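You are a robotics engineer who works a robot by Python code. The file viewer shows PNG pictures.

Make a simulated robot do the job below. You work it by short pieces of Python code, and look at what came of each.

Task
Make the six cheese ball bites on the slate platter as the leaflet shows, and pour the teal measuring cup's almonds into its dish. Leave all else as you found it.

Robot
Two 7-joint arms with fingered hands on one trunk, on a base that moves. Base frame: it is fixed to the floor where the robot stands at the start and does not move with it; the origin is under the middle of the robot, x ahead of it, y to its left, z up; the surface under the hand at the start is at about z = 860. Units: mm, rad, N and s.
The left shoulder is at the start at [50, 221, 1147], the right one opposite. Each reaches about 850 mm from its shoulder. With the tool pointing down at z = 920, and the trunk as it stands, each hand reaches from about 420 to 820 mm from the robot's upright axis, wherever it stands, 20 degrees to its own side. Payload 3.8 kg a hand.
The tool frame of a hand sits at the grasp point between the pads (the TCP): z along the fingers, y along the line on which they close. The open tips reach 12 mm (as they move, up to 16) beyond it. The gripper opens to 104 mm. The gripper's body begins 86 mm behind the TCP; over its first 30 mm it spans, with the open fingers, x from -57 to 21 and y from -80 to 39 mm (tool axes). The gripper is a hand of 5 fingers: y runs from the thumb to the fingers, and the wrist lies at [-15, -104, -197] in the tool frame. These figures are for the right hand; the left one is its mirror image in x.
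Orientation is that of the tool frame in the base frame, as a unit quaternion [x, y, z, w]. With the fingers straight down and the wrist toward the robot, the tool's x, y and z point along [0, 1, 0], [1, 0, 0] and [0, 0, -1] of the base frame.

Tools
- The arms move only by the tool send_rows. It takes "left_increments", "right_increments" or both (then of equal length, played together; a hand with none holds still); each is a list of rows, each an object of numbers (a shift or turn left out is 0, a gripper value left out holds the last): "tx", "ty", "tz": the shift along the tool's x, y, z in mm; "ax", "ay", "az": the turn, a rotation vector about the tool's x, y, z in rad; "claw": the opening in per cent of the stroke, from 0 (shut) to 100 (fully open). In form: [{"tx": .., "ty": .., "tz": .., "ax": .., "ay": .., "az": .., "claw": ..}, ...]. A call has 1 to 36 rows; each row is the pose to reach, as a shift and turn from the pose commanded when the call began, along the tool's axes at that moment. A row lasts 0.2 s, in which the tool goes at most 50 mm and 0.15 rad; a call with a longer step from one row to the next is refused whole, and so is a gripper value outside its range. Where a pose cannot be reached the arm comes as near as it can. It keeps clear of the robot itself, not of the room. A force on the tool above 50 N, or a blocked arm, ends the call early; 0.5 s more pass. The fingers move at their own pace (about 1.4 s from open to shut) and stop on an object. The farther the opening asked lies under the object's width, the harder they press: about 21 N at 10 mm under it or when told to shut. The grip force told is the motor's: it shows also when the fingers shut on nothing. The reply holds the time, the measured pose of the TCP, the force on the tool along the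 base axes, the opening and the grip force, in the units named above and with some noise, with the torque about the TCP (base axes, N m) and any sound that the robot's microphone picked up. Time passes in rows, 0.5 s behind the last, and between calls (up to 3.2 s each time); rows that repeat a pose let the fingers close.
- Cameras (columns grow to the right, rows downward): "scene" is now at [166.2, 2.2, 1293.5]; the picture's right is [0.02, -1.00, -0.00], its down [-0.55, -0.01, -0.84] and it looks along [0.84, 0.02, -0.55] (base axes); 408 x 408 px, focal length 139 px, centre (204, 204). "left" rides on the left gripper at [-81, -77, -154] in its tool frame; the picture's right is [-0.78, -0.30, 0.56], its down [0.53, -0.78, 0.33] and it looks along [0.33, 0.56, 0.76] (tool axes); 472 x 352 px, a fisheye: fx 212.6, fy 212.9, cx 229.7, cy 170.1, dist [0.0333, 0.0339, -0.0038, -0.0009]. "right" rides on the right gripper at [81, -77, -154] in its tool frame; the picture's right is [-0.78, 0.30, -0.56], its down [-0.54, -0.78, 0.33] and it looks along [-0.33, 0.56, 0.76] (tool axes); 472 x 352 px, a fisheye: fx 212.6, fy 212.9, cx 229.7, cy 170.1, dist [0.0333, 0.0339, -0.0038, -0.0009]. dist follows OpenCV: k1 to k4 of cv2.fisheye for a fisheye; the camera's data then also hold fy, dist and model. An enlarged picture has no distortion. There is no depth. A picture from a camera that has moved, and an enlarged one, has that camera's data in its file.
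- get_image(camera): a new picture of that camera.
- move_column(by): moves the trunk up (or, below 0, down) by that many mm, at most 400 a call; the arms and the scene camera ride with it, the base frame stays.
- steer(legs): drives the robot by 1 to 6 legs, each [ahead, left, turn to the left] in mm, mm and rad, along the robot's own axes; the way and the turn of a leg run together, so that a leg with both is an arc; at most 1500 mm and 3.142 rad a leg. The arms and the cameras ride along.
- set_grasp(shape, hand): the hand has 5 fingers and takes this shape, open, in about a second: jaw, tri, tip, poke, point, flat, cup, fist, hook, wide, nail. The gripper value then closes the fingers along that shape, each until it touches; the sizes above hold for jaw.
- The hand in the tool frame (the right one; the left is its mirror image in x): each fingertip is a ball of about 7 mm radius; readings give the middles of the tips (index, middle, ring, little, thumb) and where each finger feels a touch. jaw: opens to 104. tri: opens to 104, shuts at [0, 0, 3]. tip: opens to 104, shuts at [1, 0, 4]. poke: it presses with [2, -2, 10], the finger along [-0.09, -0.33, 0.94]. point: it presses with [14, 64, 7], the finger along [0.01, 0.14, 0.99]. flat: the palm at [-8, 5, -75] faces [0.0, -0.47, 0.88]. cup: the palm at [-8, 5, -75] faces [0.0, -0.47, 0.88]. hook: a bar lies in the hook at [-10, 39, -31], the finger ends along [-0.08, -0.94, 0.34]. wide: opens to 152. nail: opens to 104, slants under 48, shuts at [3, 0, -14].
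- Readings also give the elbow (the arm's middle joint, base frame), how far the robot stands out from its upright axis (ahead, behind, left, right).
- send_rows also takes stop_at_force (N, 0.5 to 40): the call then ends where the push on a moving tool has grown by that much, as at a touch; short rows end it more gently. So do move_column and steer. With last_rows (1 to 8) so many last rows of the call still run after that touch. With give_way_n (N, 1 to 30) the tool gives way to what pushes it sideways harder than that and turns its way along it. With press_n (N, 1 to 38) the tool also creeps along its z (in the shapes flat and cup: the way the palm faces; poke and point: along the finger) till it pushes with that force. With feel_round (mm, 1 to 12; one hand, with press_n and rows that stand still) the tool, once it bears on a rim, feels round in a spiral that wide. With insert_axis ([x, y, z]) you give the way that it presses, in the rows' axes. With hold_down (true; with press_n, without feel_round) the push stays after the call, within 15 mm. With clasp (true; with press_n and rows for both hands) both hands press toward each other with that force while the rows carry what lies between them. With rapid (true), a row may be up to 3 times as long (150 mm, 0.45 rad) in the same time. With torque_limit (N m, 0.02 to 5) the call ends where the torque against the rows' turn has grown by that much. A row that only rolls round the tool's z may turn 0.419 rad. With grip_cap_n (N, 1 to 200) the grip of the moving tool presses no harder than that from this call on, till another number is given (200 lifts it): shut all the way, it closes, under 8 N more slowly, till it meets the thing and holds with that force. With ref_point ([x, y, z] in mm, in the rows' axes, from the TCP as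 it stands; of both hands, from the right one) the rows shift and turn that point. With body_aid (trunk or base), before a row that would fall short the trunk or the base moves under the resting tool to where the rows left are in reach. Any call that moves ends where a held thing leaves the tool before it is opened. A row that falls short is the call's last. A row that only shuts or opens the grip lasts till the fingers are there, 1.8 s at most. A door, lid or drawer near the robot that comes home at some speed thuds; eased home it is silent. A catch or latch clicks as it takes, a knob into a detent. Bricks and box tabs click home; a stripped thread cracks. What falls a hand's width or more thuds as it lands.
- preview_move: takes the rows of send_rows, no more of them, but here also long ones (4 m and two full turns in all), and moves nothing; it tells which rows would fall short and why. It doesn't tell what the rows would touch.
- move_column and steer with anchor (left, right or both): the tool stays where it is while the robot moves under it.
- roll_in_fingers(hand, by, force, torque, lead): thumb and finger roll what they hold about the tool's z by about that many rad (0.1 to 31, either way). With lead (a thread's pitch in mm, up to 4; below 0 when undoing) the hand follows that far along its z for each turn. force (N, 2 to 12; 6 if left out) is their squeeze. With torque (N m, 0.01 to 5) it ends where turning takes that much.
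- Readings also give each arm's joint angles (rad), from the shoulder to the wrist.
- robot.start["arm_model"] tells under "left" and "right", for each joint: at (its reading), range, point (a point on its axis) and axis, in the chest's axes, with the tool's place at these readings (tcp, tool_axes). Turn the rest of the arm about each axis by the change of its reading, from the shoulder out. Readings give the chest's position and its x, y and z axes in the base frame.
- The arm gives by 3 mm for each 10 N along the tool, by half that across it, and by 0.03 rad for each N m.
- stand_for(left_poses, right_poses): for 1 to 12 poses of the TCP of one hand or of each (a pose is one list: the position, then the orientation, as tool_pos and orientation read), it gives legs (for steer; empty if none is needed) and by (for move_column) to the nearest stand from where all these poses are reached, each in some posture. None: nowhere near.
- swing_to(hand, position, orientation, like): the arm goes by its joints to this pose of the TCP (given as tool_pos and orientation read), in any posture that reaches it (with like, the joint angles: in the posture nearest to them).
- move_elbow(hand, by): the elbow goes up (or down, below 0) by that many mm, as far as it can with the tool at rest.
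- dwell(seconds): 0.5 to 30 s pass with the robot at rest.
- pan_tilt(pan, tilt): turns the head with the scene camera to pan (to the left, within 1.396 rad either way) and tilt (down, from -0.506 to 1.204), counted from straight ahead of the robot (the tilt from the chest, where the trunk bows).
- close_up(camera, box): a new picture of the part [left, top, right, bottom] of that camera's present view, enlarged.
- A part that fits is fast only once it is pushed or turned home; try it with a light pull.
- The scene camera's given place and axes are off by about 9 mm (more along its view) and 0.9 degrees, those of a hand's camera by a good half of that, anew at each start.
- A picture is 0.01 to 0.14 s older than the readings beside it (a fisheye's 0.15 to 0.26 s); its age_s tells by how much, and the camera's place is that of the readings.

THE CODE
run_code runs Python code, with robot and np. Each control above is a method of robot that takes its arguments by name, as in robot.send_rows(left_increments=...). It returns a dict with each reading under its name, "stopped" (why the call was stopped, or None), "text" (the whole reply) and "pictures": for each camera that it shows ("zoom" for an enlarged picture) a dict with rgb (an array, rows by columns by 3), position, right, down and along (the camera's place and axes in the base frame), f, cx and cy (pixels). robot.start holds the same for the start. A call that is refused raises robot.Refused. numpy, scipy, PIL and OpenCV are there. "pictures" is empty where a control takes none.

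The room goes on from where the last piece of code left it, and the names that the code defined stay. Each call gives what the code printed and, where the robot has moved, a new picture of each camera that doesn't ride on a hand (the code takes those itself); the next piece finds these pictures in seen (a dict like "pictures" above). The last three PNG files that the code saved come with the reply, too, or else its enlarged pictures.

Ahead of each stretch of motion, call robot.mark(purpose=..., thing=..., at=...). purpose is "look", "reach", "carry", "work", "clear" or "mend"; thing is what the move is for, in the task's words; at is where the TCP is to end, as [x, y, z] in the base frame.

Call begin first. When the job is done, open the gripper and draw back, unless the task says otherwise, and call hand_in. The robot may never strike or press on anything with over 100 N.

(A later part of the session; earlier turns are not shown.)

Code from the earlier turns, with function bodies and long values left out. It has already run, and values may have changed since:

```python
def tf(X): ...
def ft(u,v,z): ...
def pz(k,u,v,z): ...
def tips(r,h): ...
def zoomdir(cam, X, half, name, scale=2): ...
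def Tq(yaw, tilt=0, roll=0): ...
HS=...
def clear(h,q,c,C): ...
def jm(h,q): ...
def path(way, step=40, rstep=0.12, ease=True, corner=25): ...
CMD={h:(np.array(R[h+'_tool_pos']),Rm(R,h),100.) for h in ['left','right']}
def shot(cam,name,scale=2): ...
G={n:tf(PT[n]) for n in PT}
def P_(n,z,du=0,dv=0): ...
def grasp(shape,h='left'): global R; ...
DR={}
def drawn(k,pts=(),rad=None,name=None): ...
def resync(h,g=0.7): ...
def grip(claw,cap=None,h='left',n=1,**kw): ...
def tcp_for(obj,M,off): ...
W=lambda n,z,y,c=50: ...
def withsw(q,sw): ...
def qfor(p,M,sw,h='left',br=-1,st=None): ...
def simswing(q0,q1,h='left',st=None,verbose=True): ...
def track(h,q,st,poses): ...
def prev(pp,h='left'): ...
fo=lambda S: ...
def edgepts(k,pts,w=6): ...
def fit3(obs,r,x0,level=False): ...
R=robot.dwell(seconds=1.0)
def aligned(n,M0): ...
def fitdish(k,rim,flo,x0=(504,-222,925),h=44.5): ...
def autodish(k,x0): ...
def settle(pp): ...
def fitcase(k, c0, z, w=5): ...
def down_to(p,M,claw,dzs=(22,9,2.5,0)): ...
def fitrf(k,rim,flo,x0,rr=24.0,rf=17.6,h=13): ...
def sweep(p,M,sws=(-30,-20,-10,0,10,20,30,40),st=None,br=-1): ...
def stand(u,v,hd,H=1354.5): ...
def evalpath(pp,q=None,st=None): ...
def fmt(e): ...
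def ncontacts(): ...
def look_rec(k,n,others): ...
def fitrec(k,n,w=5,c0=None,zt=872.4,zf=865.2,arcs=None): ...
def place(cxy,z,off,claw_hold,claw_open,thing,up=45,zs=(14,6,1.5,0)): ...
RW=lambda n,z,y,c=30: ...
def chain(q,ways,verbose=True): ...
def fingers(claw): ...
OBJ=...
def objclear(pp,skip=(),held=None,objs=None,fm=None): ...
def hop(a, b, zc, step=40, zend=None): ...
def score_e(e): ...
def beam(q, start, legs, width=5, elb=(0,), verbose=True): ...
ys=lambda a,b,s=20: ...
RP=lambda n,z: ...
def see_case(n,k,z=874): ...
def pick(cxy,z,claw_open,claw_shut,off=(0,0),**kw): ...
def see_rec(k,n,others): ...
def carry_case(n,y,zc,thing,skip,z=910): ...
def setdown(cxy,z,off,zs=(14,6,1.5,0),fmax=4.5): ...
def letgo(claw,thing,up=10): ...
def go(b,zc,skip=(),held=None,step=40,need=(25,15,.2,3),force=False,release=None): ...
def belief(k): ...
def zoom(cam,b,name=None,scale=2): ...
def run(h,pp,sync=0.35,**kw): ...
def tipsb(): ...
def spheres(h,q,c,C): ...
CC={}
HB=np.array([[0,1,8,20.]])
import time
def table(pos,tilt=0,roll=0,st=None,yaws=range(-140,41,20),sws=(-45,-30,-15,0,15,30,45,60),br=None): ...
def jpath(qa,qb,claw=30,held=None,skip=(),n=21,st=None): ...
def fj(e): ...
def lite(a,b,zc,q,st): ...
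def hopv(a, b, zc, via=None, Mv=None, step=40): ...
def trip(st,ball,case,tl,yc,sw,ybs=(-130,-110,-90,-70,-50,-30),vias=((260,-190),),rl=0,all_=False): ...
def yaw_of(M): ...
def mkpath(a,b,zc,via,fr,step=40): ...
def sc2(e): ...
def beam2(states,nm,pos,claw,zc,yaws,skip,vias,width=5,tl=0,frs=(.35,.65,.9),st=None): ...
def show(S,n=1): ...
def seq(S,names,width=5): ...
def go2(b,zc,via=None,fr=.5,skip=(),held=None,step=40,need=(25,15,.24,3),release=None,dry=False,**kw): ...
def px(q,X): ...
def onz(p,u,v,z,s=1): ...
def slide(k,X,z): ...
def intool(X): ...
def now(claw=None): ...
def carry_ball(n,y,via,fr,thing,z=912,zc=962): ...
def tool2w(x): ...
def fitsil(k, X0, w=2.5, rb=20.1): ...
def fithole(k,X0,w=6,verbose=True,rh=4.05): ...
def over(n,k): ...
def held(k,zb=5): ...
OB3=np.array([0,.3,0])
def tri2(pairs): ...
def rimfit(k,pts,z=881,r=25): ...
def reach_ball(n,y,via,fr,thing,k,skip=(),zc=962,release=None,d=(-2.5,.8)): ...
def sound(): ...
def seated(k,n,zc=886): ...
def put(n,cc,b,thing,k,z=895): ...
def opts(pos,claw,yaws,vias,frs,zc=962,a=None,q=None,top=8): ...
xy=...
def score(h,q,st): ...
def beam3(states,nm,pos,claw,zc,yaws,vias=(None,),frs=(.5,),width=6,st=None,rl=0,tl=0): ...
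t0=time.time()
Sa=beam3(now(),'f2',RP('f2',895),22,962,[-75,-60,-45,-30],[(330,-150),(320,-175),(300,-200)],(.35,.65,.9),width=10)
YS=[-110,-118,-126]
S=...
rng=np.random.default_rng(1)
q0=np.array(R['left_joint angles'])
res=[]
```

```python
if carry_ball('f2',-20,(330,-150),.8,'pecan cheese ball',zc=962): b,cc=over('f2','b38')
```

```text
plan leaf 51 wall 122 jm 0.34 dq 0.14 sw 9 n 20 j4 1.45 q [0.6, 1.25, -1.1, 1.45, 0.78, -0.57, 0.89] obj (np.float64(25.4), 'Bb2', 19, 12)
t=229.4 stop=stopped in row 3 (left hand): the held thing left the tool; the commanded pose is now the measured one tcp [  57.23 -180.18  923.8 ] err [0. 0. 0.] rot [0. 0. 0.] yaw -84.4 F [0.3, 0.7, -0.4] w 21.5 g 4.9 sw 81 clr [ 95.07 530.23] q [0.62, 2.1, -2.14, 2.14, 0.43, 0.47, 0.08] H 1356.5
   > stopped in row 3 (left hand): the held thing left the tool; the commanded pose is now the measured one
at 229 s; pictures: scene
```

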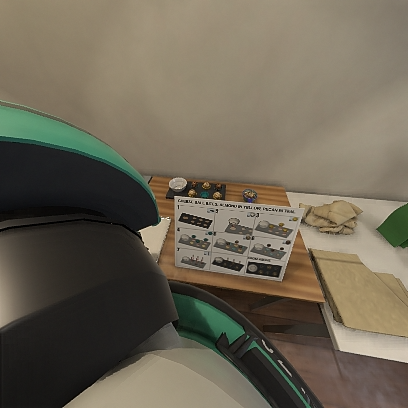

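```python
print(R['left_fingertips'])
zoomdir('left',ft(53,-182,885),60,'b39'); shot('left','b40')
```

```text
[[-8.9, 17.5, 4.4], [7.3, 17.1, 3.5], [24.9, -7.1, -58.1], [36.3, -8.0, -63.4], [-0.2, -15.2, 1.2]]
at 229 s; pictures: b39.png, b40.png
```

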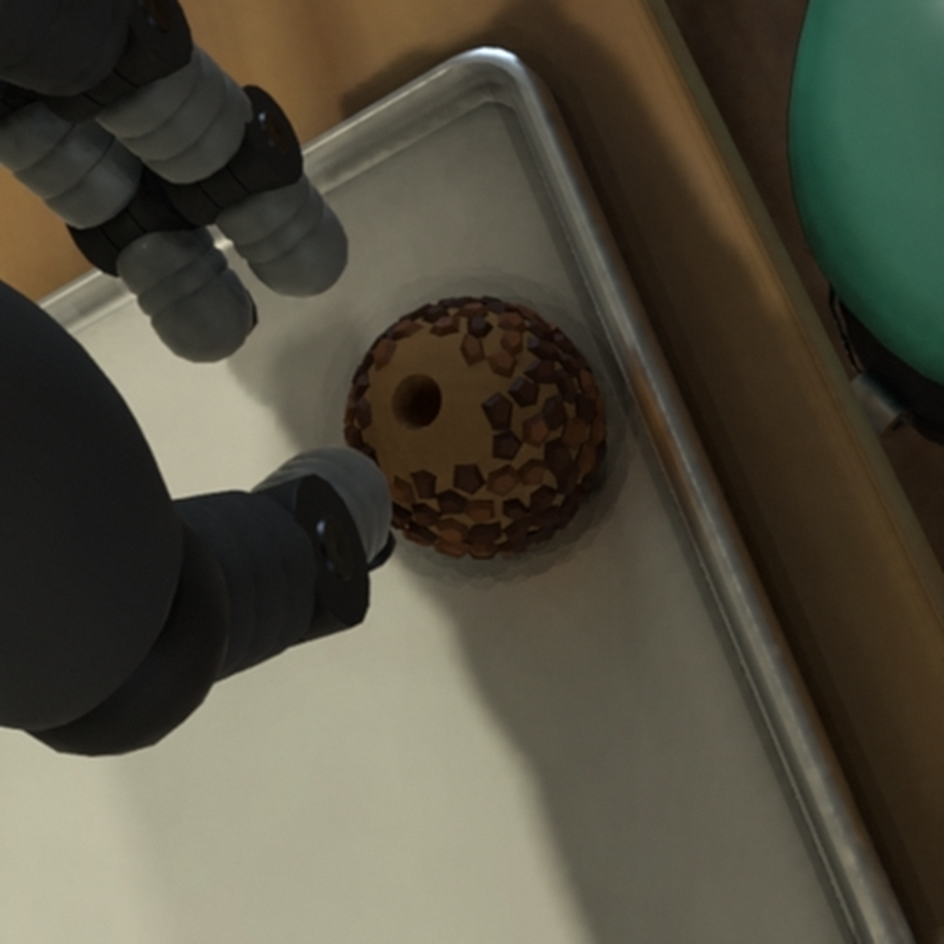

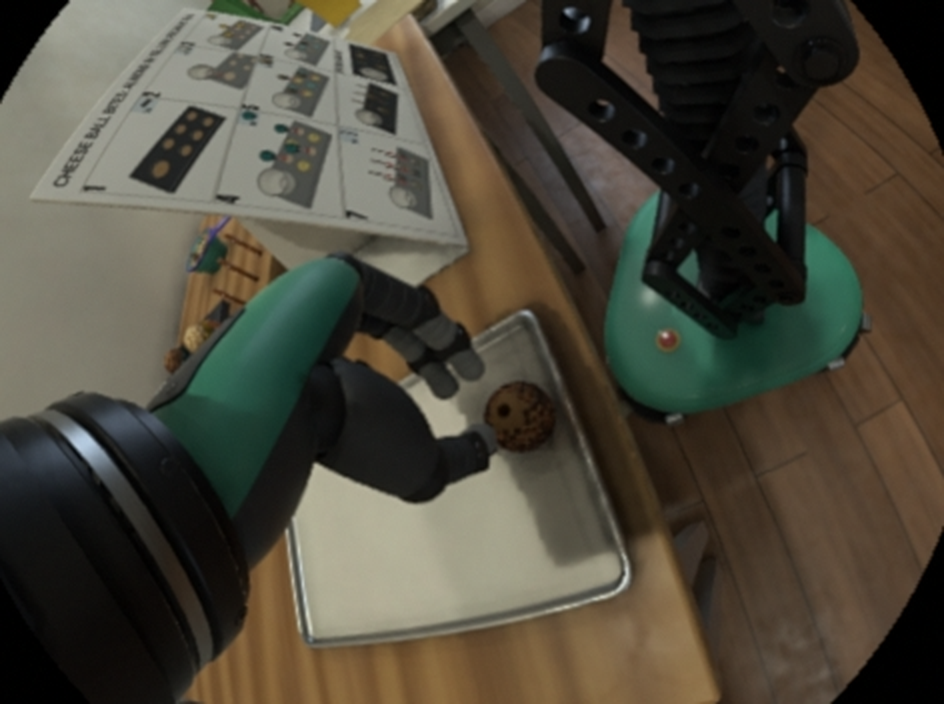

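```python
k='b39'; DR[k]=[]; c=slide(k,fitsil(k,ft(*pz(k,476,427,880.6)),rb=19.6,w=1.5),880.6); h=fithole(k,ft(*pz(k,416,401,898.8)),w=2); print(tf(c))
xy=(tf(c)[:2]+tf(h)[:2])/2
robot.mark(purpose='mend',thing='pecan cheese ball',at=ft(*xy,883.5).tolist())
M=Tq(-85); pg=tcp_for(ft(*xy,883.5),M,[0,.5,0])
pp=[(pg+[0,0,36],M,50),(pg+[0,0,27],M,50),(pg+[0,0,11],M,50),(pg+[0,0,3],M,50),(pg,M,50),(pg,M,22)]; print(fmt(evalpath(pp)))
run('left',pp)
print(R['left_fingertips'])
zoomdir('left',ft(*xy,885),50,'b41'); DR['b41']=[]; held('b41',3); drawn('b41')
```

```text
b39: hole [  49.3 -182.1  898.8] score 0.13
[  49.64 -182.43  880.6 ]
leaf 89 wall 536 jm 0.24 dq 0.07 sw 84 n 6 j4 2.03 q [0.8, 1.97, -2.33, 2.03, 0.52, 0.45, -0.04]
t=231.9 stop=None tcp [  46.8  -181.96  884.4 ] err [-2.6 -0.2  0.9] rot [ 3.45  2.85 -2.14] yaw -85.1 F [-0.3, -0.1, 0.7] w 33.1 g 5.3 sw 84 clr [ 89.13 537.23] q [0.78, 1.98, -2.32, 2.04, 0.52, 0.45, -0.05] H 1356.4
    left_touch : [[-7.8, 16.3, 4.2], [7.2, 19.2, 4.3], None, None, [-1.4, -18.2, 4.3]]
[[-9.2, 22.1, 3.4], [9.4, 24.2, 4.3], [24.7, -6.3, -60.1], [36.1, -8.4, -65.1], [0.8, -24.2, 3.8]]
  ball in tool [0.9 1.1], hole [0.7 0.6], lean [-0. -2.]
at 232 s; pictures: scene, b41.png
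```

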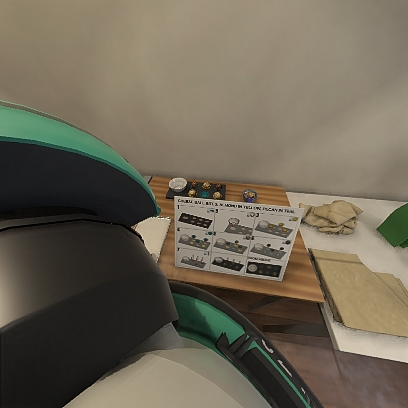

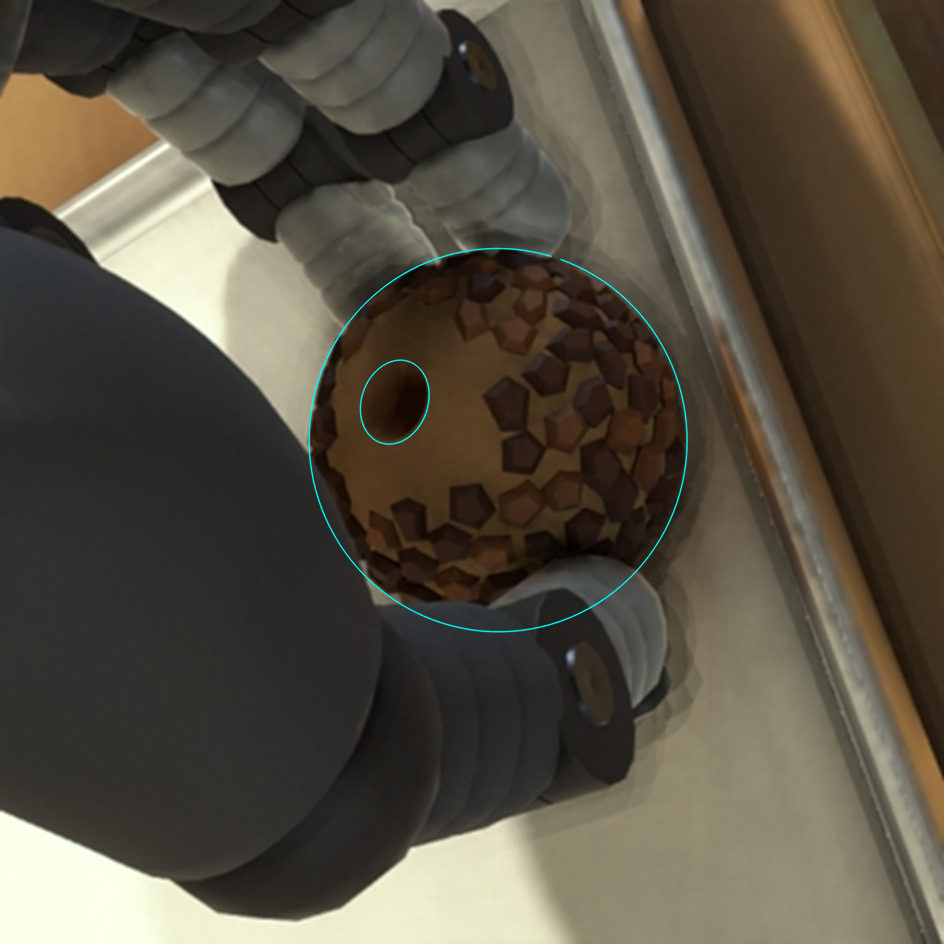

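```python
robot.mark(purpose='carry',thing='pecan cheese ball',at=ft(*CC['f2'],895).tolist())
p0,M0,cl=CMD['left']; M=Tq(-20); pre=[(p0+[0,0,3],M0,cl),(p0+[0,0,11],M0,cl)]
pp=pre+settle(mkpath(pre[-1],(tcp_for(ft(*CC['f2'],912),M,OB3),M,cl),962,(330,-150),.8)); e=evalpath(pp); print(fmt(e),objclear(pp,['cf2'],HB))
if e['leaf']>35 and e['jm']>.24 and e['q'][5]<0:
    run('left',pp)
    if not R['stopped']:
        k='b42'; zoomdir('left',RP('f2',890),55,k); DR[k]=[]; b,a=held(k,4); cc=fitcase(k,CC['f2'],881,w=3); print('  case off',cc-CC['f2']); drawn(k)
```

```text
leaf 51 wall 122 jm 0.25 dq 0.13 sw 10 n 22 j4 1.46 q [0.65, 1.26, -1.16, 1.46, 0.78, -0.56, 0.92] (np.float64(25.4), 'Bb2', 21, 12)
t=236.6 stop=None tcp [ 467.41 -392.15  914.5 ] err [-1.25 -2.97  2.5 ] rot [ 1.4   1.43 -0.48] yaw -20.0 F [0.1, -0.7, -1.0] w 32.0 g 5.2 sw 9 clr [ 89.18 121.79] q [0.63, 1.26, -1.12, 1.46, 0.78, -0.58, 0.9] H 1356.4
    left_touch : [[-8.1, 15.0, 3.8], [7.8, 18.4, 3.9], None, None, [0.3, -17.9, 3.6]]
  ball in tool [0.8 0.9], hole [ 1.4 -0.3], lean [ 2. -4.]
b42: case centre [ 467.3 -388. ] dia 48.2 pts 79
  case off [-1.69  1.29]
at 237 s; pictures: scene, b42.png
```

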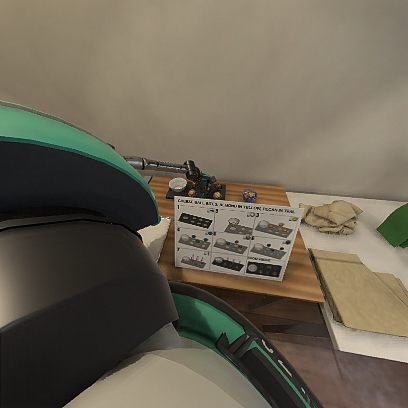

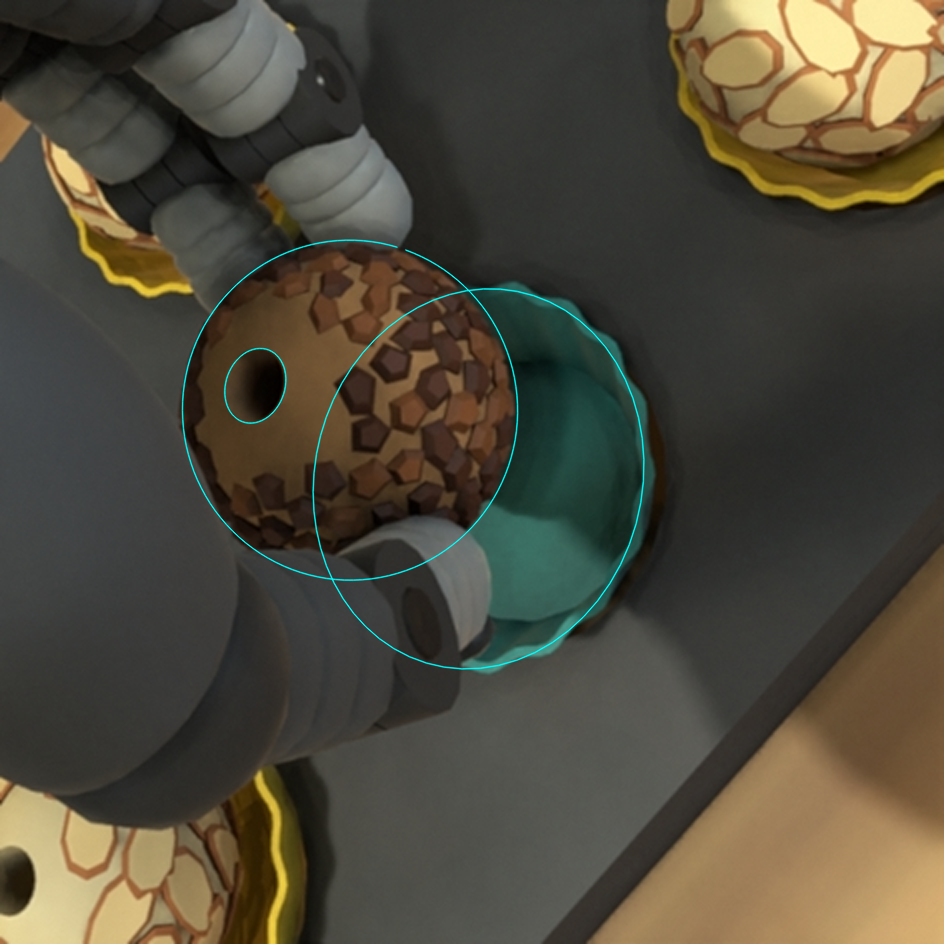

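```python
put('f2',np.array([466.1,-389.3]),b,'pecan cheese ball','b43',z=895)
shot('right','b44')
```

```text
t=237.7 stop=None tcp [ 463.2 -390.   895.9] err [-1.78 -0.26  0.9 ] rot [-1.77  1.05 -0.36] yaw -20.0 F [-0.8, 0.5, -0.2] w 33.1 g 5.0 sw 10 clr [ 82.3  125.29] q [0.6, 1.24, -1.12, 1.44, 0.74, -0.55, 0.93] H 1356.4
    left_touch : [[-7.3, 17.5, 4.4], [6.4, 19.4, 3.4], None, None, [0.6, -17.8, 4.5]]
t=239.6 stop=None tcp [ 463.02 -389.93  907.6 ] err [-1.96 -0.19  0.6 ] rot [ 1.08 -1.75 -0.36] yaw -20.0 F [-0.6, -0.4, -0.1] w 51.2 g 0.0 sw 10 clr [ 85.16 126.94] q [0.6, 1.26, -1.12, 1.47, 0.75, -0.57, 0.93] H 1356.4
b43: case centre [ 471.4 -387.7] dia 49.1 pts 88
b43: hole [ 470.8 -389.9  904.2] score 0.10
  ball-case [-0.4 -2. ] hole-ball [-0.3 -0.2]
at 240 s; pictures: scene, b43.png, b44.png
```

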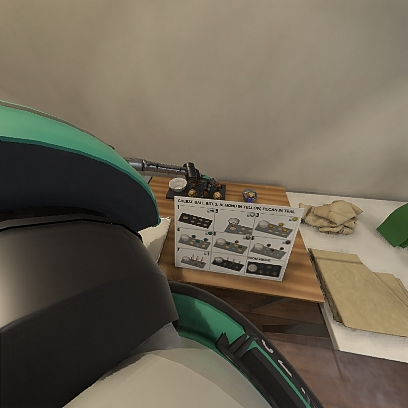

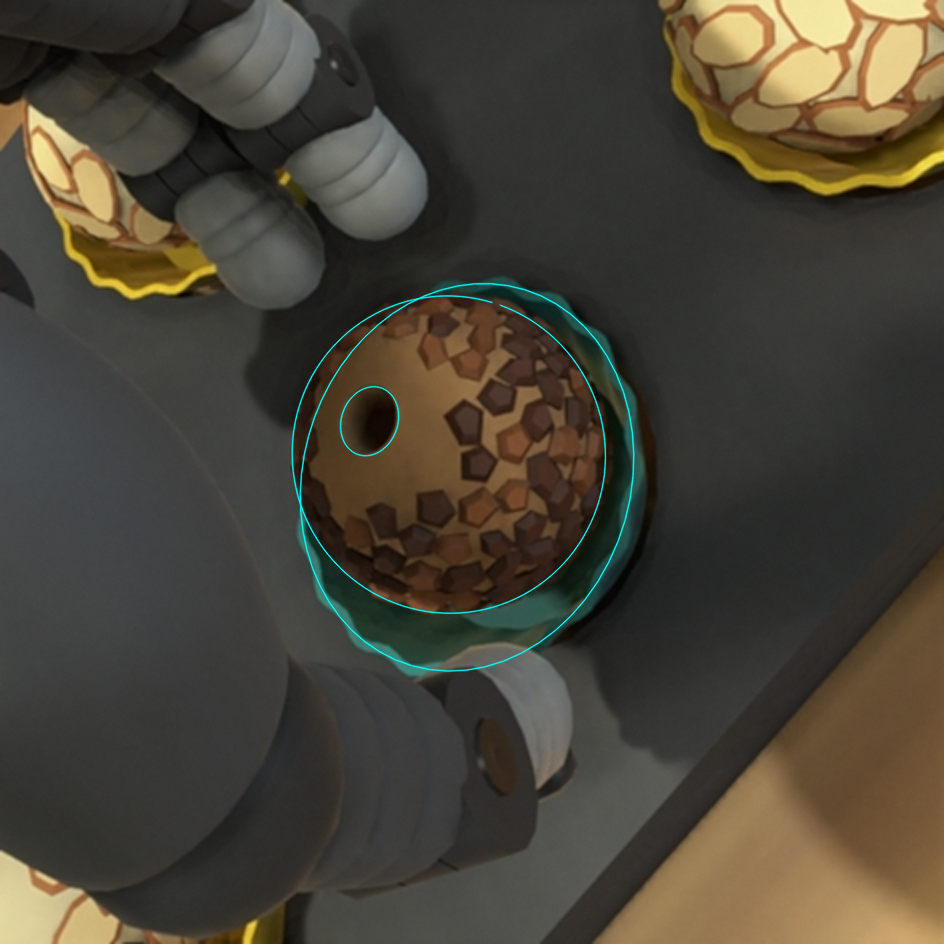

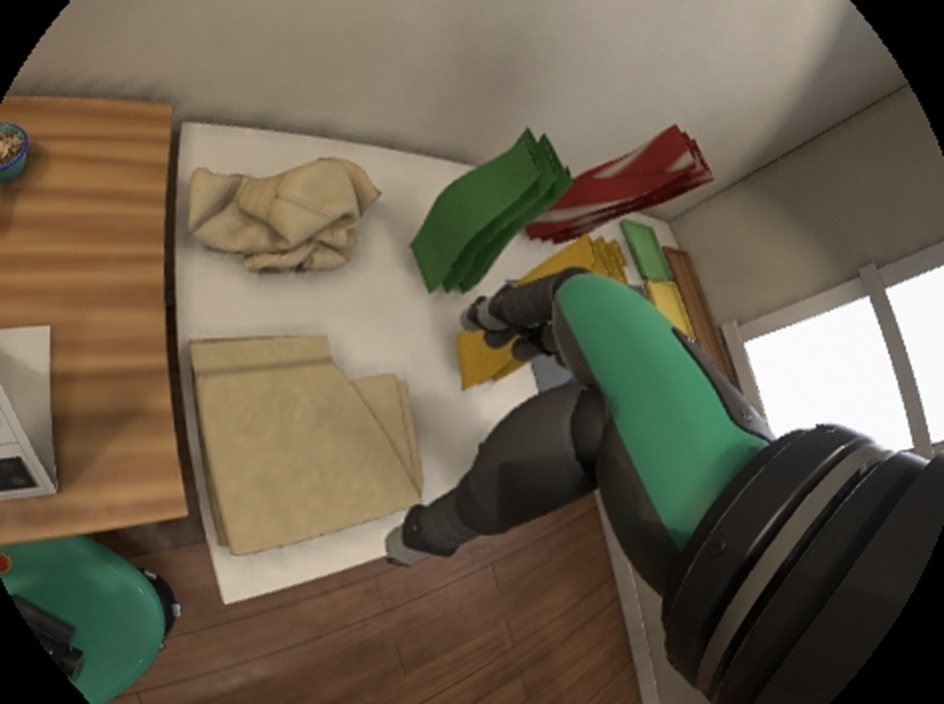

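```python
robot.mark(purpose='reach',thing='pretzel stick',at=P_('s6',928).tolist())
a=CMD['left']; b=(ft(440,-410,972),Tq(-42),60)
pp=settle(path([a,(a[0]+[0,0,28],a[1],55),b],corner=16)); e=evalpath(pp); print(fmt(e),objclear(pp[1:],['Bf2','cf2']))
if e['leaf']>30 and e['jm']>.3:
    run('left',pp); grasp('tip'); print(R['left_fingertips'],R['left_width']); shot('left','b45')
```

```text
leaf 87 wall 125 jm 0.90 dq 0.18 sw 11 n 7 j4 1.50 q [0.7, 1.4, -1.13, 1.61, 1.24, -0.52, 0.26] (np.float64(37.0), 'Bb2', 0, 11)
t=241.5 stop=None tcp [ 438.51 -410.51  972.1 ] err [-1.49 -0.51  0.1 ] rot [ 1.13 -1.65 -6.09] yaw -42.3 F [0.0, 0.4, 0.2] w 60.8 g 0.0 sw 11 clr [ 86.47 143.88] q [0.68, 1.4, -1.11, 1.61, 1.25, -0.52, 0.25] H 1356.4
tip 103.4 [[-0.2, 58.5, 2.3], [9.3, -4.0, -43.3], [25.2, -7.8, -54.8], [36.8, -7.5, -61.2], [-0.2, -58.6, 2.1]]
[[-0.2, 58.5, 2.3], [9.3, -4.0, -43.3], [25.2, -7.8, -54.8], [36.8, -7.5, -61.2], [-0.2, -58.6, 2.1]] 103.4
at 242 s; pictures: scene, b45.png
```

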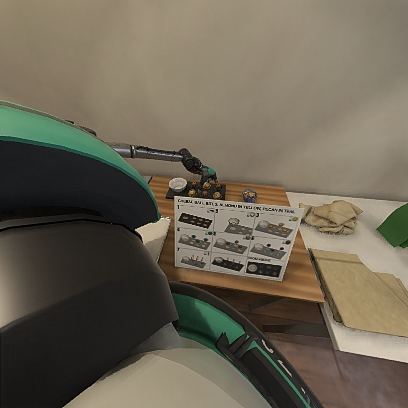

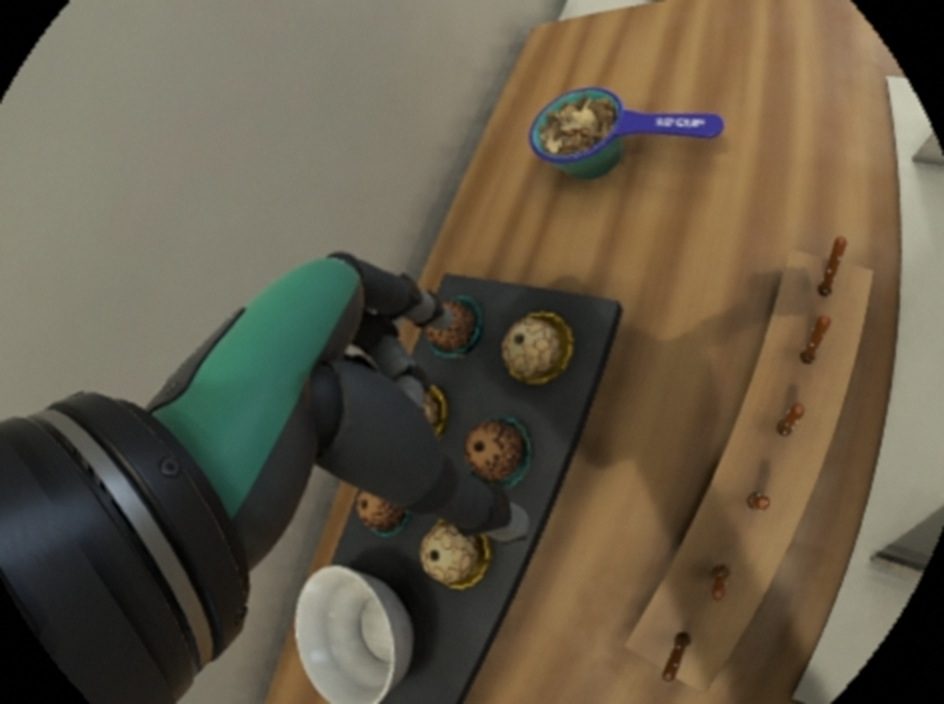

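```python
zoomdir('left',P_('s6',915),30,'b46'); zoomdir('left',P_('s3',915),30,'b47')
zoomdir('left',RP('f1',890),34,'b48'); h,c=seated('b48','f1')
```

```text
b48: case centre [ 467.3 -316.4] dia 48.6 pts 77
b48: hole [ 467.  -315.3  904.2] score 0.13
  ball-case [1.6 1.7] hole-ball [-1.9 -0.5]
at 242 s; pictures: b46.png, b47.png, b48.png
```

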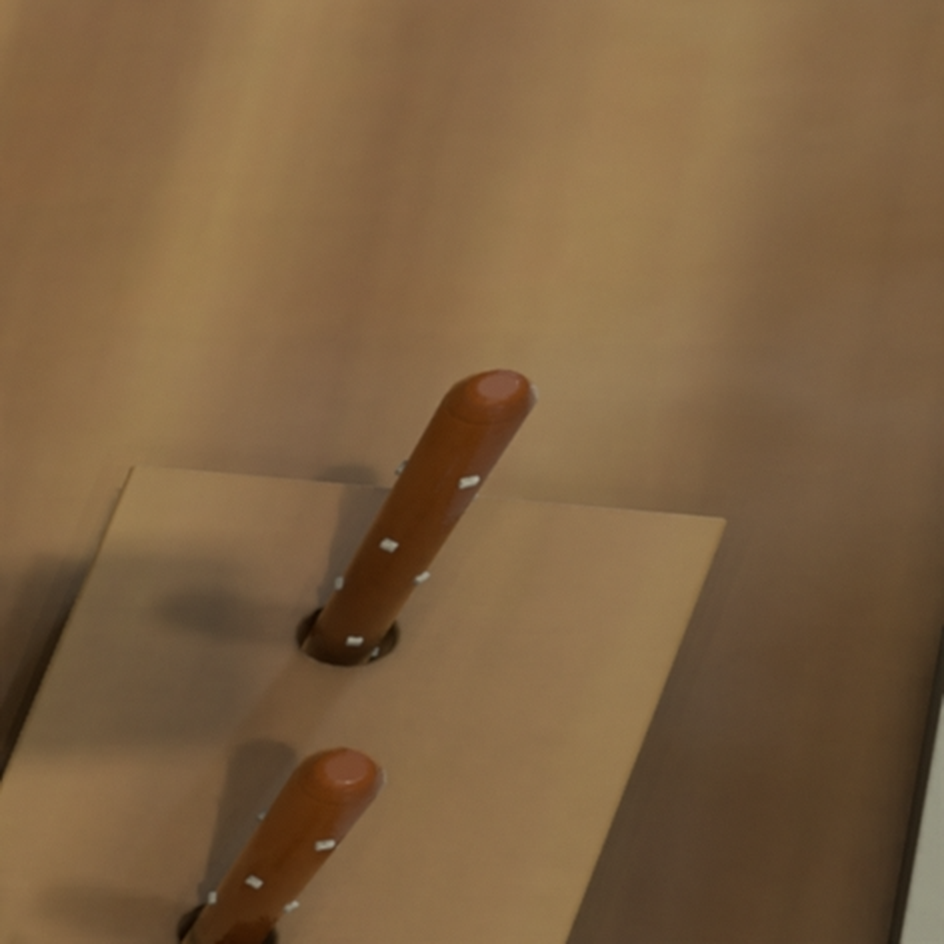

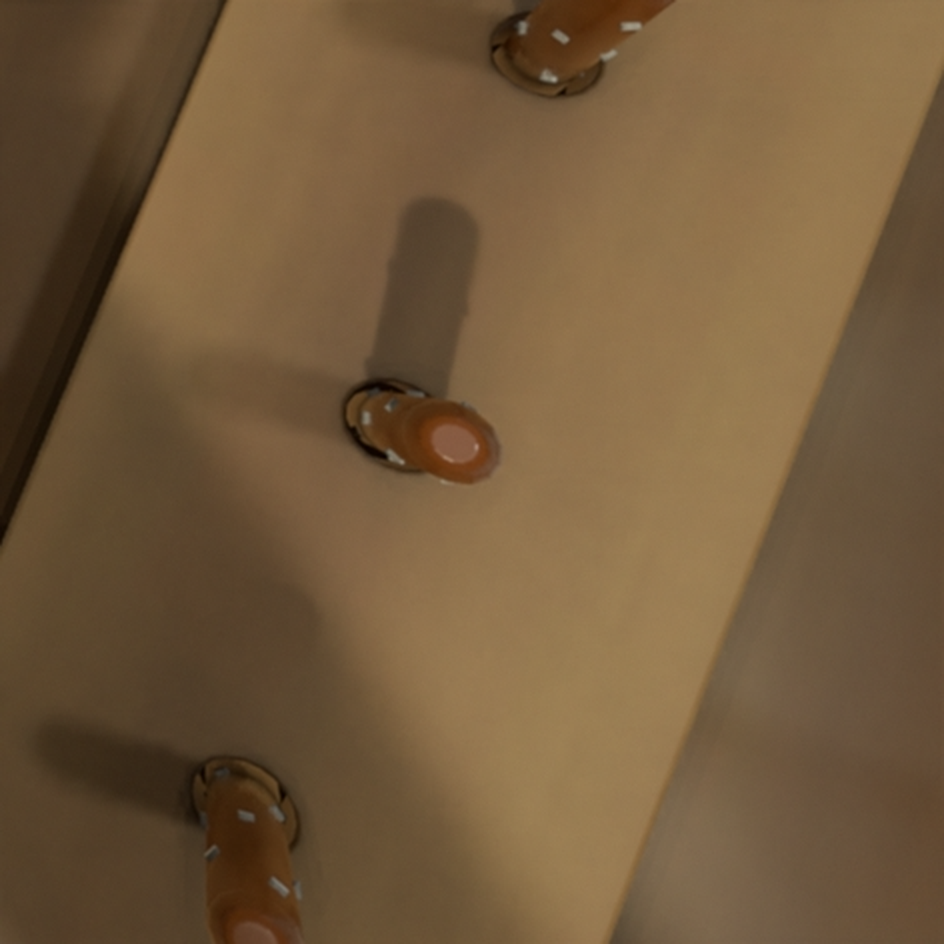

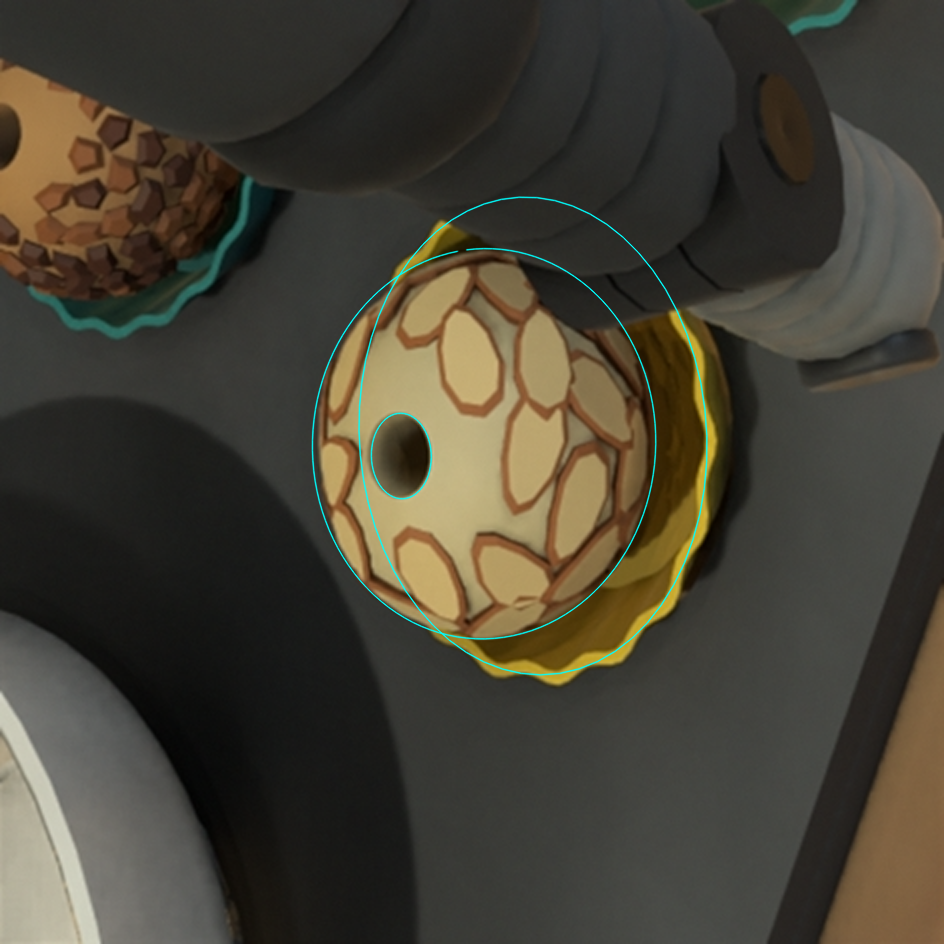

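```python
print('s6',pz('b46',348,635,887),pz('b46',500,385,939),pz('b46',500,385,936),'s5',pz('b46',347,769,939))
print('s3',pz('b47',397,425,887),pz('b47',455,443,939),'s4',pz('b47',548,55,887),'s2',pz('b47',246,807,887))
print('hole dia',np.linalg.norm(pz('b46',297,632,887)-pz('b46',399,638,887)),'stick dia',np.linalg.norm(pz('b47',455,400,936)-pz('b47',450,484,936)))
def fingers_tip(claw):
    g=claw*.52+7
    return np.array([[0,-g,3,8.5],[0,-(.65*g+21),-17,10],[0,-(.3*g+36),-45,13],[0,-42,-68,21],[27,25,-52,10],[27,2,-48,9],[42,20,-58,10],[40,0,-55,9],[9,-4,-43,8],[10,12,-37,9],[10,32,-42,10],[0,g,4,8],[-2,.7*g+16,-13,9],[-5,.3*g+32,-38,10]],float)
fingers=fingers_tip
for y in (-116,-120,-124,-128):
    pp=mkpath(CMD['left'],(P_('s6',955),Tq(y),24),965,None,.5)+[(P_('s6',z),Tq(y),24) for z in (940,928)]; print(y,fmt(evalpath(pp)),objclear(pp,['s6']))
```

```text
s6 [ 301.61 -537.28  887.  ] [ 301.58 -537.76  939.  ] [ 301.17 -539.7   936.  ] s5 [ 304.89 -497.62  939.  ]
s3 [ 311.54 -418.02  887.  ] [ 311.47 -417.79  939.  ] s4 [ 308.09 -457.67  887.  ] s2 [ 314.66 -378.54  887.  ]
hole dia 8.454819854503492 stick dia 6.209074004531027
-116 leaf 21 wall 153 jm 0.87 dq 0.20 sw -5 n 15 j4 1.45 q [0.73, 1.03, -1.09, 1.45, 1.84, -0.97, -1.28] (np.float64(2.4), 's5', 14, 1)
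-120 leaf 28 wall 153 jm 0.88 dq 0.21 sw -6 n 15 j4 1.42 q [0.74, 1.01, -1.09, 1.42, 1.85, -1.03, -1.35] (np.float64(4.6), 's5', 14, 1)
-124 leaf 25 wall 152 jm 0.88 dq 0.21 sw -7 n 16 j4 1.38 q [0.76, 0.98, -1.09, 1.38, 1.86, -1.08, -1.42] (np.float64(6.8), 's5', 15, 1)
-128 leaf 23 wall 152 jm 0.84 dq 0.22 sw -8 n 16 j4 1.35 q [0.77, 0.96, -1.09, 1.35, 1.86, -1.14, -1.48] (np.float64(9.0), 's5', 15, 1)
at 242 s; pictures: none, as the robot has not moved
```

```python
for n,xy_ in dict(s1=(318.1,-338.6),s2=(314.8,-378.4),s3=(311.5,-418),s4=(308.2,-457.8),s5=(304.9,-497.6),s6=(301.6,-537.5)).items(): G[n]=np.array(xy_); OBJ[n]=(*xy_,3.5,940)
robot.mark(purpose='reach',thing='pretzel stick',at=P_('s6',930).tolist())
if go2((P_('s6',956),Tq(-123),22),968,None,skip=['s6'],need=(20,15,.24,3)):
    print(R['left_fingertips']); zoomdir('left',P_('s6',925),45,'b49'); DR['b49']=[]; drawn('b49',tips(R,'left')[[0,4]],7); shot('left','b50')
```

```text
plan leaf 28 wall 152 jm 0.87 dq 0.20 sw -7 n 15 j4 1.47 q [0.78, 1.04, -1.08, 1.47, 1.86, -1.09, -1.35] obj (np.float64(16.6), 's5', 12, 0)
t=245.7 stop=None tcp [ 300.75 -536.94  956.1 ] err [-0.85  0.56  0.1 ] rot [ 0.21  1.99 -1.05] yaw -123.1 F [0.2, -0.3, -0.2] w 21.7 g 0.0 sw -6 clr [ 27.58 231.57] q [0.79, 1.05, -1.09, 1.48, 1.87, -1.09, -1.35] H 1354.7
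[[-0.9, 18.8, 3.9], [8.8, -3.5, -47.2], [24.6, -7.0, -55.7], [36.3, -8.1, -61.7], [-0.3, -20.5, 3.1]]
at 246 s; pictures: scene, b49.png, b50.png
```

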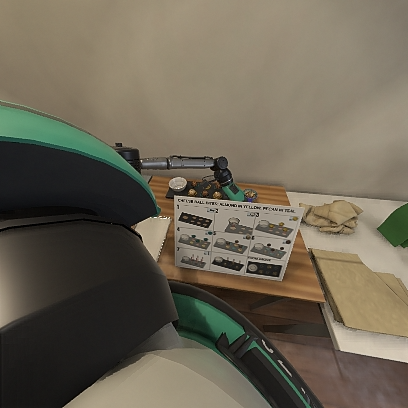

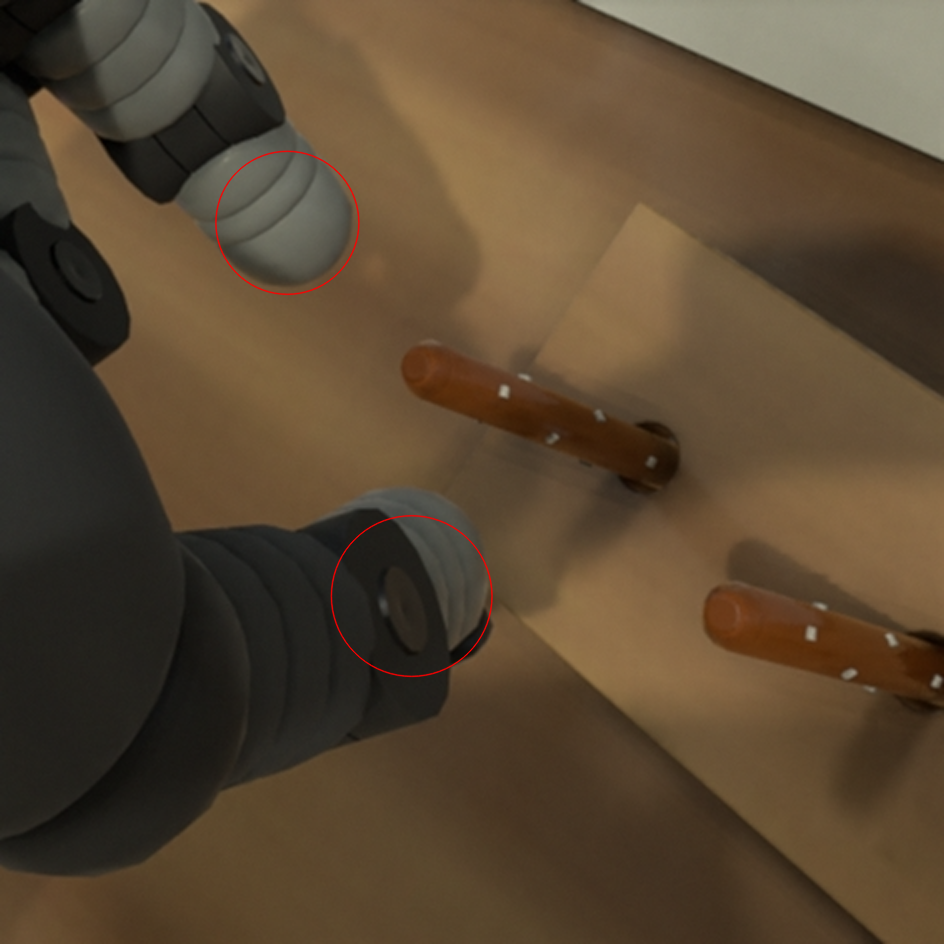

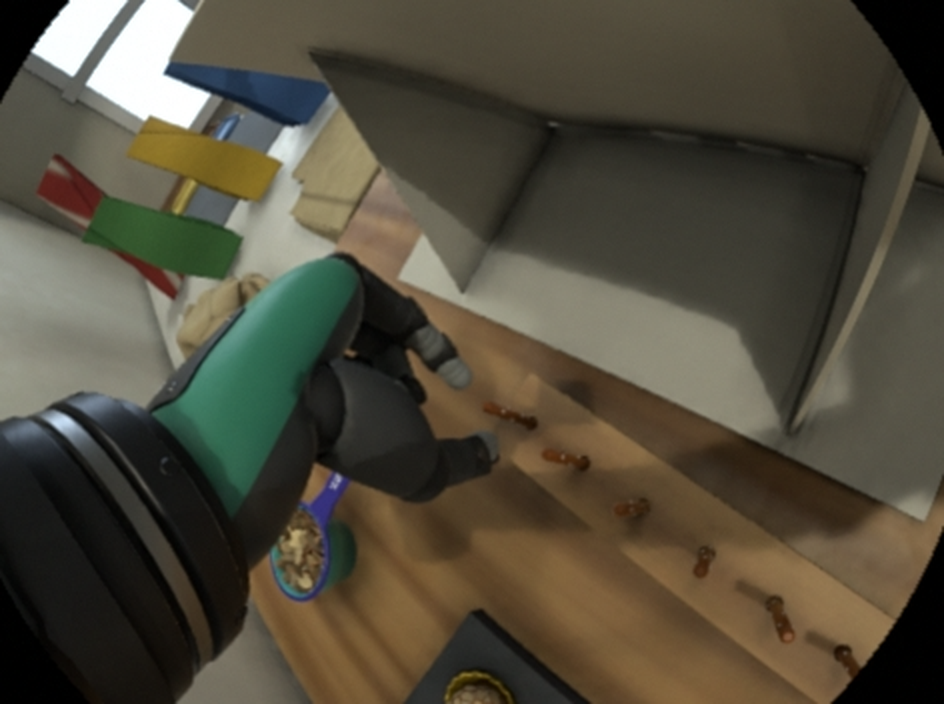

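```python
t_,f_=pz('b49',422,367,939.5),pz('b49',649,457,887); print(t_,f_,'s5',pz('b49',723,615,939.5))
def pick_stick(xy,z=930,off=(-.5,0)):
    p0,M,cl=CMD['left']; pg=tcp_for(ft(xy[0],xy[1],z),M,[off[0],off[1],0])
    run('left',[(pg+[0,0,d],M,cl) for d in (17,7,1.5,0)]+[(pg,M,0)],grip_cap_n=5); print('   tips',R['left_fingertips'][0],R['left_fingertips'][4]); return ncontacts()>=2 and not R['stopped']
print(pick_stick((t_[:2]*.7+f_[:2]*.3)))
zoomdir('left',tool2w([0,0,20]),40,'b51')
```

```text
[ 295.74 -538.76  939.5 ] [ 295.41 -539.07  887.  ] s5 [ 299.68 -499.85  939.5 ]
t=248.1 stop=None tcp [ 296.38 -540.51  931.2 ] err [ 0.32 -1.39  1.2 ] rot [ 0.16  1.5  -0.58] yaw -123.0 F [0.0, 0.1, 0.8] w 0.1 g 5.0 sw -6 clr [ 20.   236.54] q [0.76, 1.01, -1.1, 1.44, 1.86, -1.06, -1.37] H 1354.7
    left_touch : [[-1.8, 3.1, 5.3], None, None, None, [-1.9, -3.2, 3.3]]
   tips [-1.7, 7.3, 5.9] [0.1, -9.5, 3.6]
True
at 248 s; pictures: scene, b51.png
```

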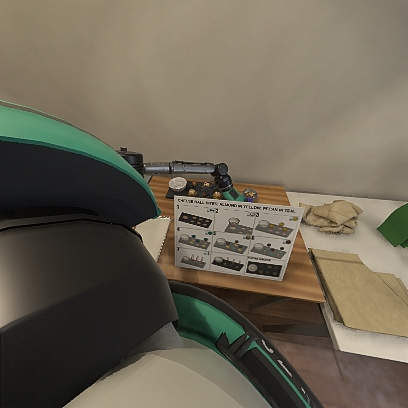

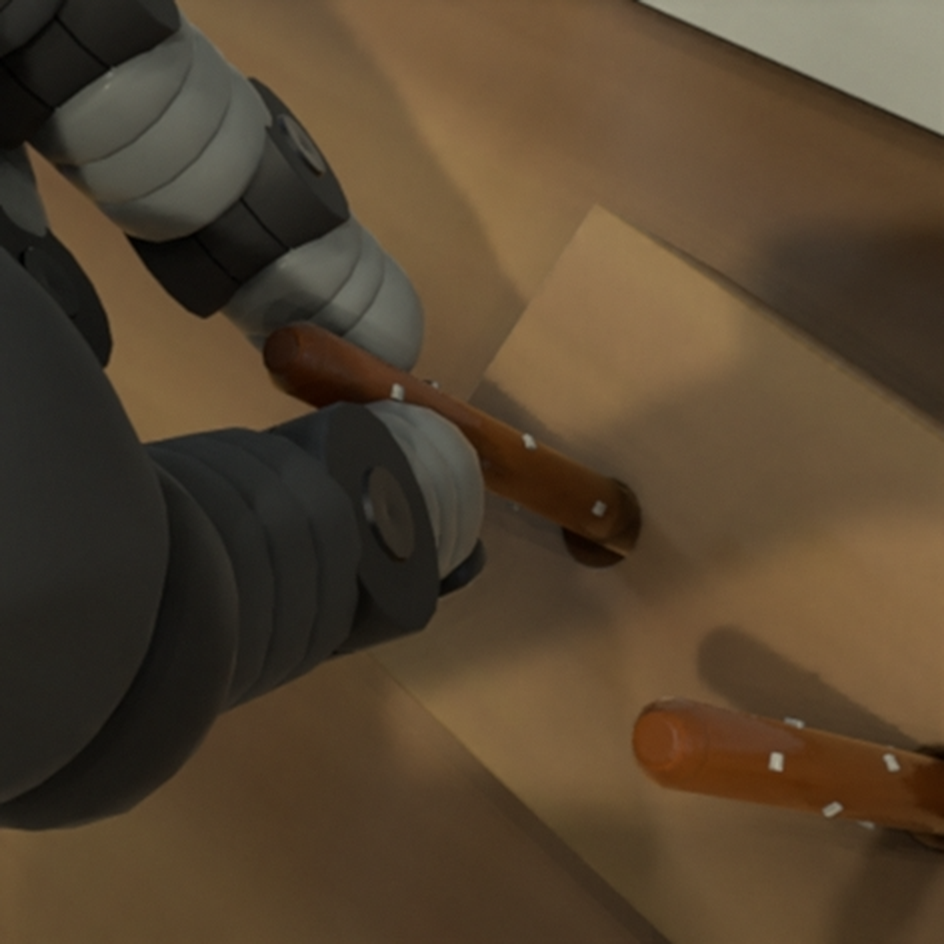

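```python
print('top in tool',intool(ft(*pz('b51',287,350,938.5))),'rack hole',pz('b51',602,522,887),intool(ft(*pz('b51',602,522,887))))
robot.mark(purpose='carry',thing='pretzel stick',at=RP('b3',948).tolist())
p0,M,cl=CMD['left']; run('left',[(p0+[0,0,d],M,0) for d in (4,12,21,29,33,34)])
zoomdir('left',tool2w([0,0,28]),40,'b52')
```

```text
top in tool [-2.3   2.19 -8.08] rack hole [ 296.72 -536.83  887.  ] [-1.02 -2.64 43.42]
t=249.7 stop=None tcp [ 295.25 -540.4   963.3 ] err [-0.92 -0.79 -1.12] rot [ 0.12  1.13 -0.44] yaw -123.0 F [-0.3, 0.1, -0.6] w 0.1 g 4.8 sw -6 clr [ 25.  234.7] q [0.79, 1.06, -1.09, 1.51, 1.87, -1.08, -1.32] H 1357.4
    left_touch : [[-2.4, 3.2, 4.7], None, None, None, [-1.3, -3.0, 3.7]]
at 250 s; pictures: scene, b52.png
```

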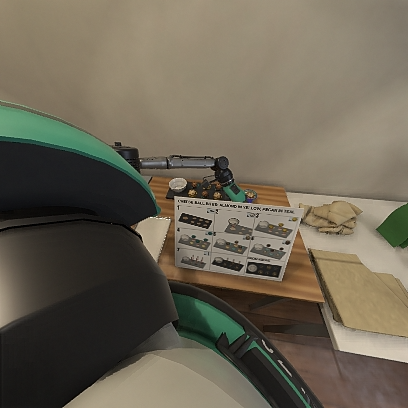

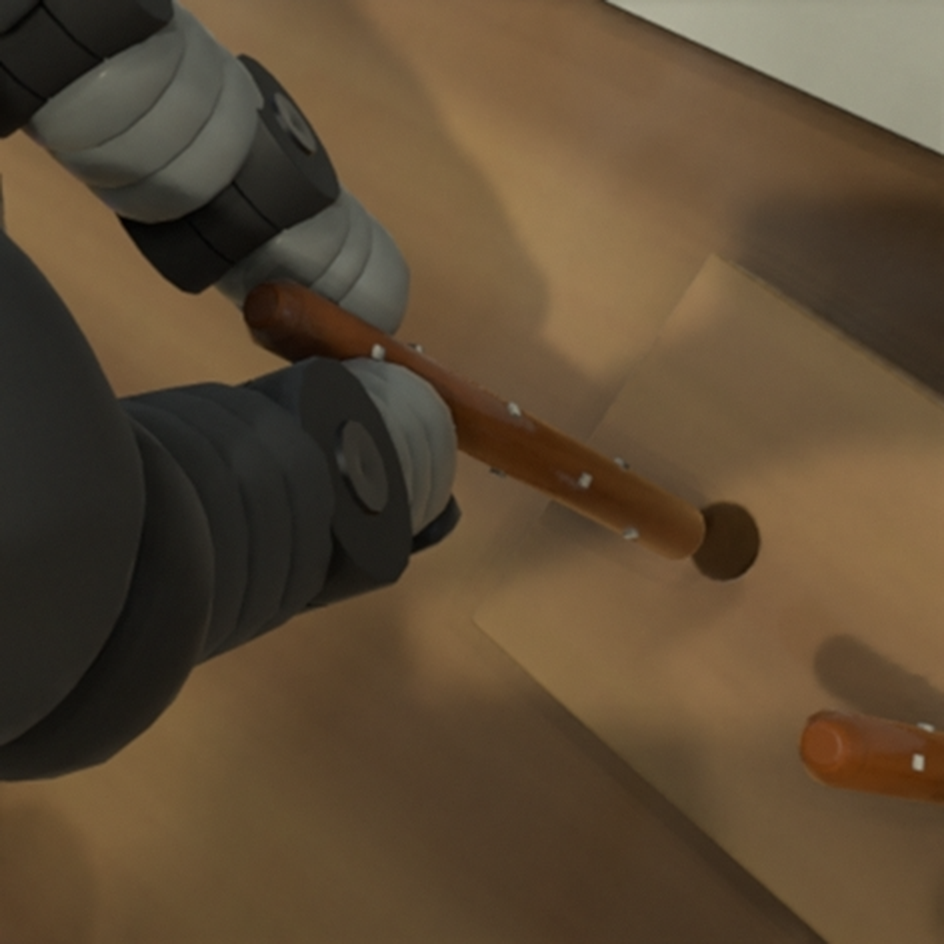

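```python
def tray(k,u,v,zt): p,M,_=CMD['left']; return intool(ft(*pz(k,u,v,p[2]-zt)))
for zt in (58,60,62,64,66,68): print(tray('b52',678,531,zt))
print('top',tray('b52',268,309,-8.5),'rack hole',intool(ft(*pz('b52',725,541,887))),pz('b52',725,541,887))
print('grain',[ (tray('b52',u,v,zt).round(1)) for u,v,zt in [(514,409,26),(585,481,42)]])
zoom('scene',[196,170,256,230],'b53',2)
```

```text
[-3.33 -6.21 58.  ]
[-2.62 -5.52 60.  ]
[-1.92 -4.83 62.  ]
[-1.21 -4.15 64.  ]
[-0.5  -3.46 66.  ]
[ 0.21 -2.77 68.  ]
top [-3.03  2.11 -8.5 ] rack hole [-0.95 -3.02 77.03] [ 296.62 -536.8   887.  ]
grain [array([-5.1, -0.5, 26. ]), array([-2.5, -3.3, 42. ])]
at 250 s; pictures: b53.png
```

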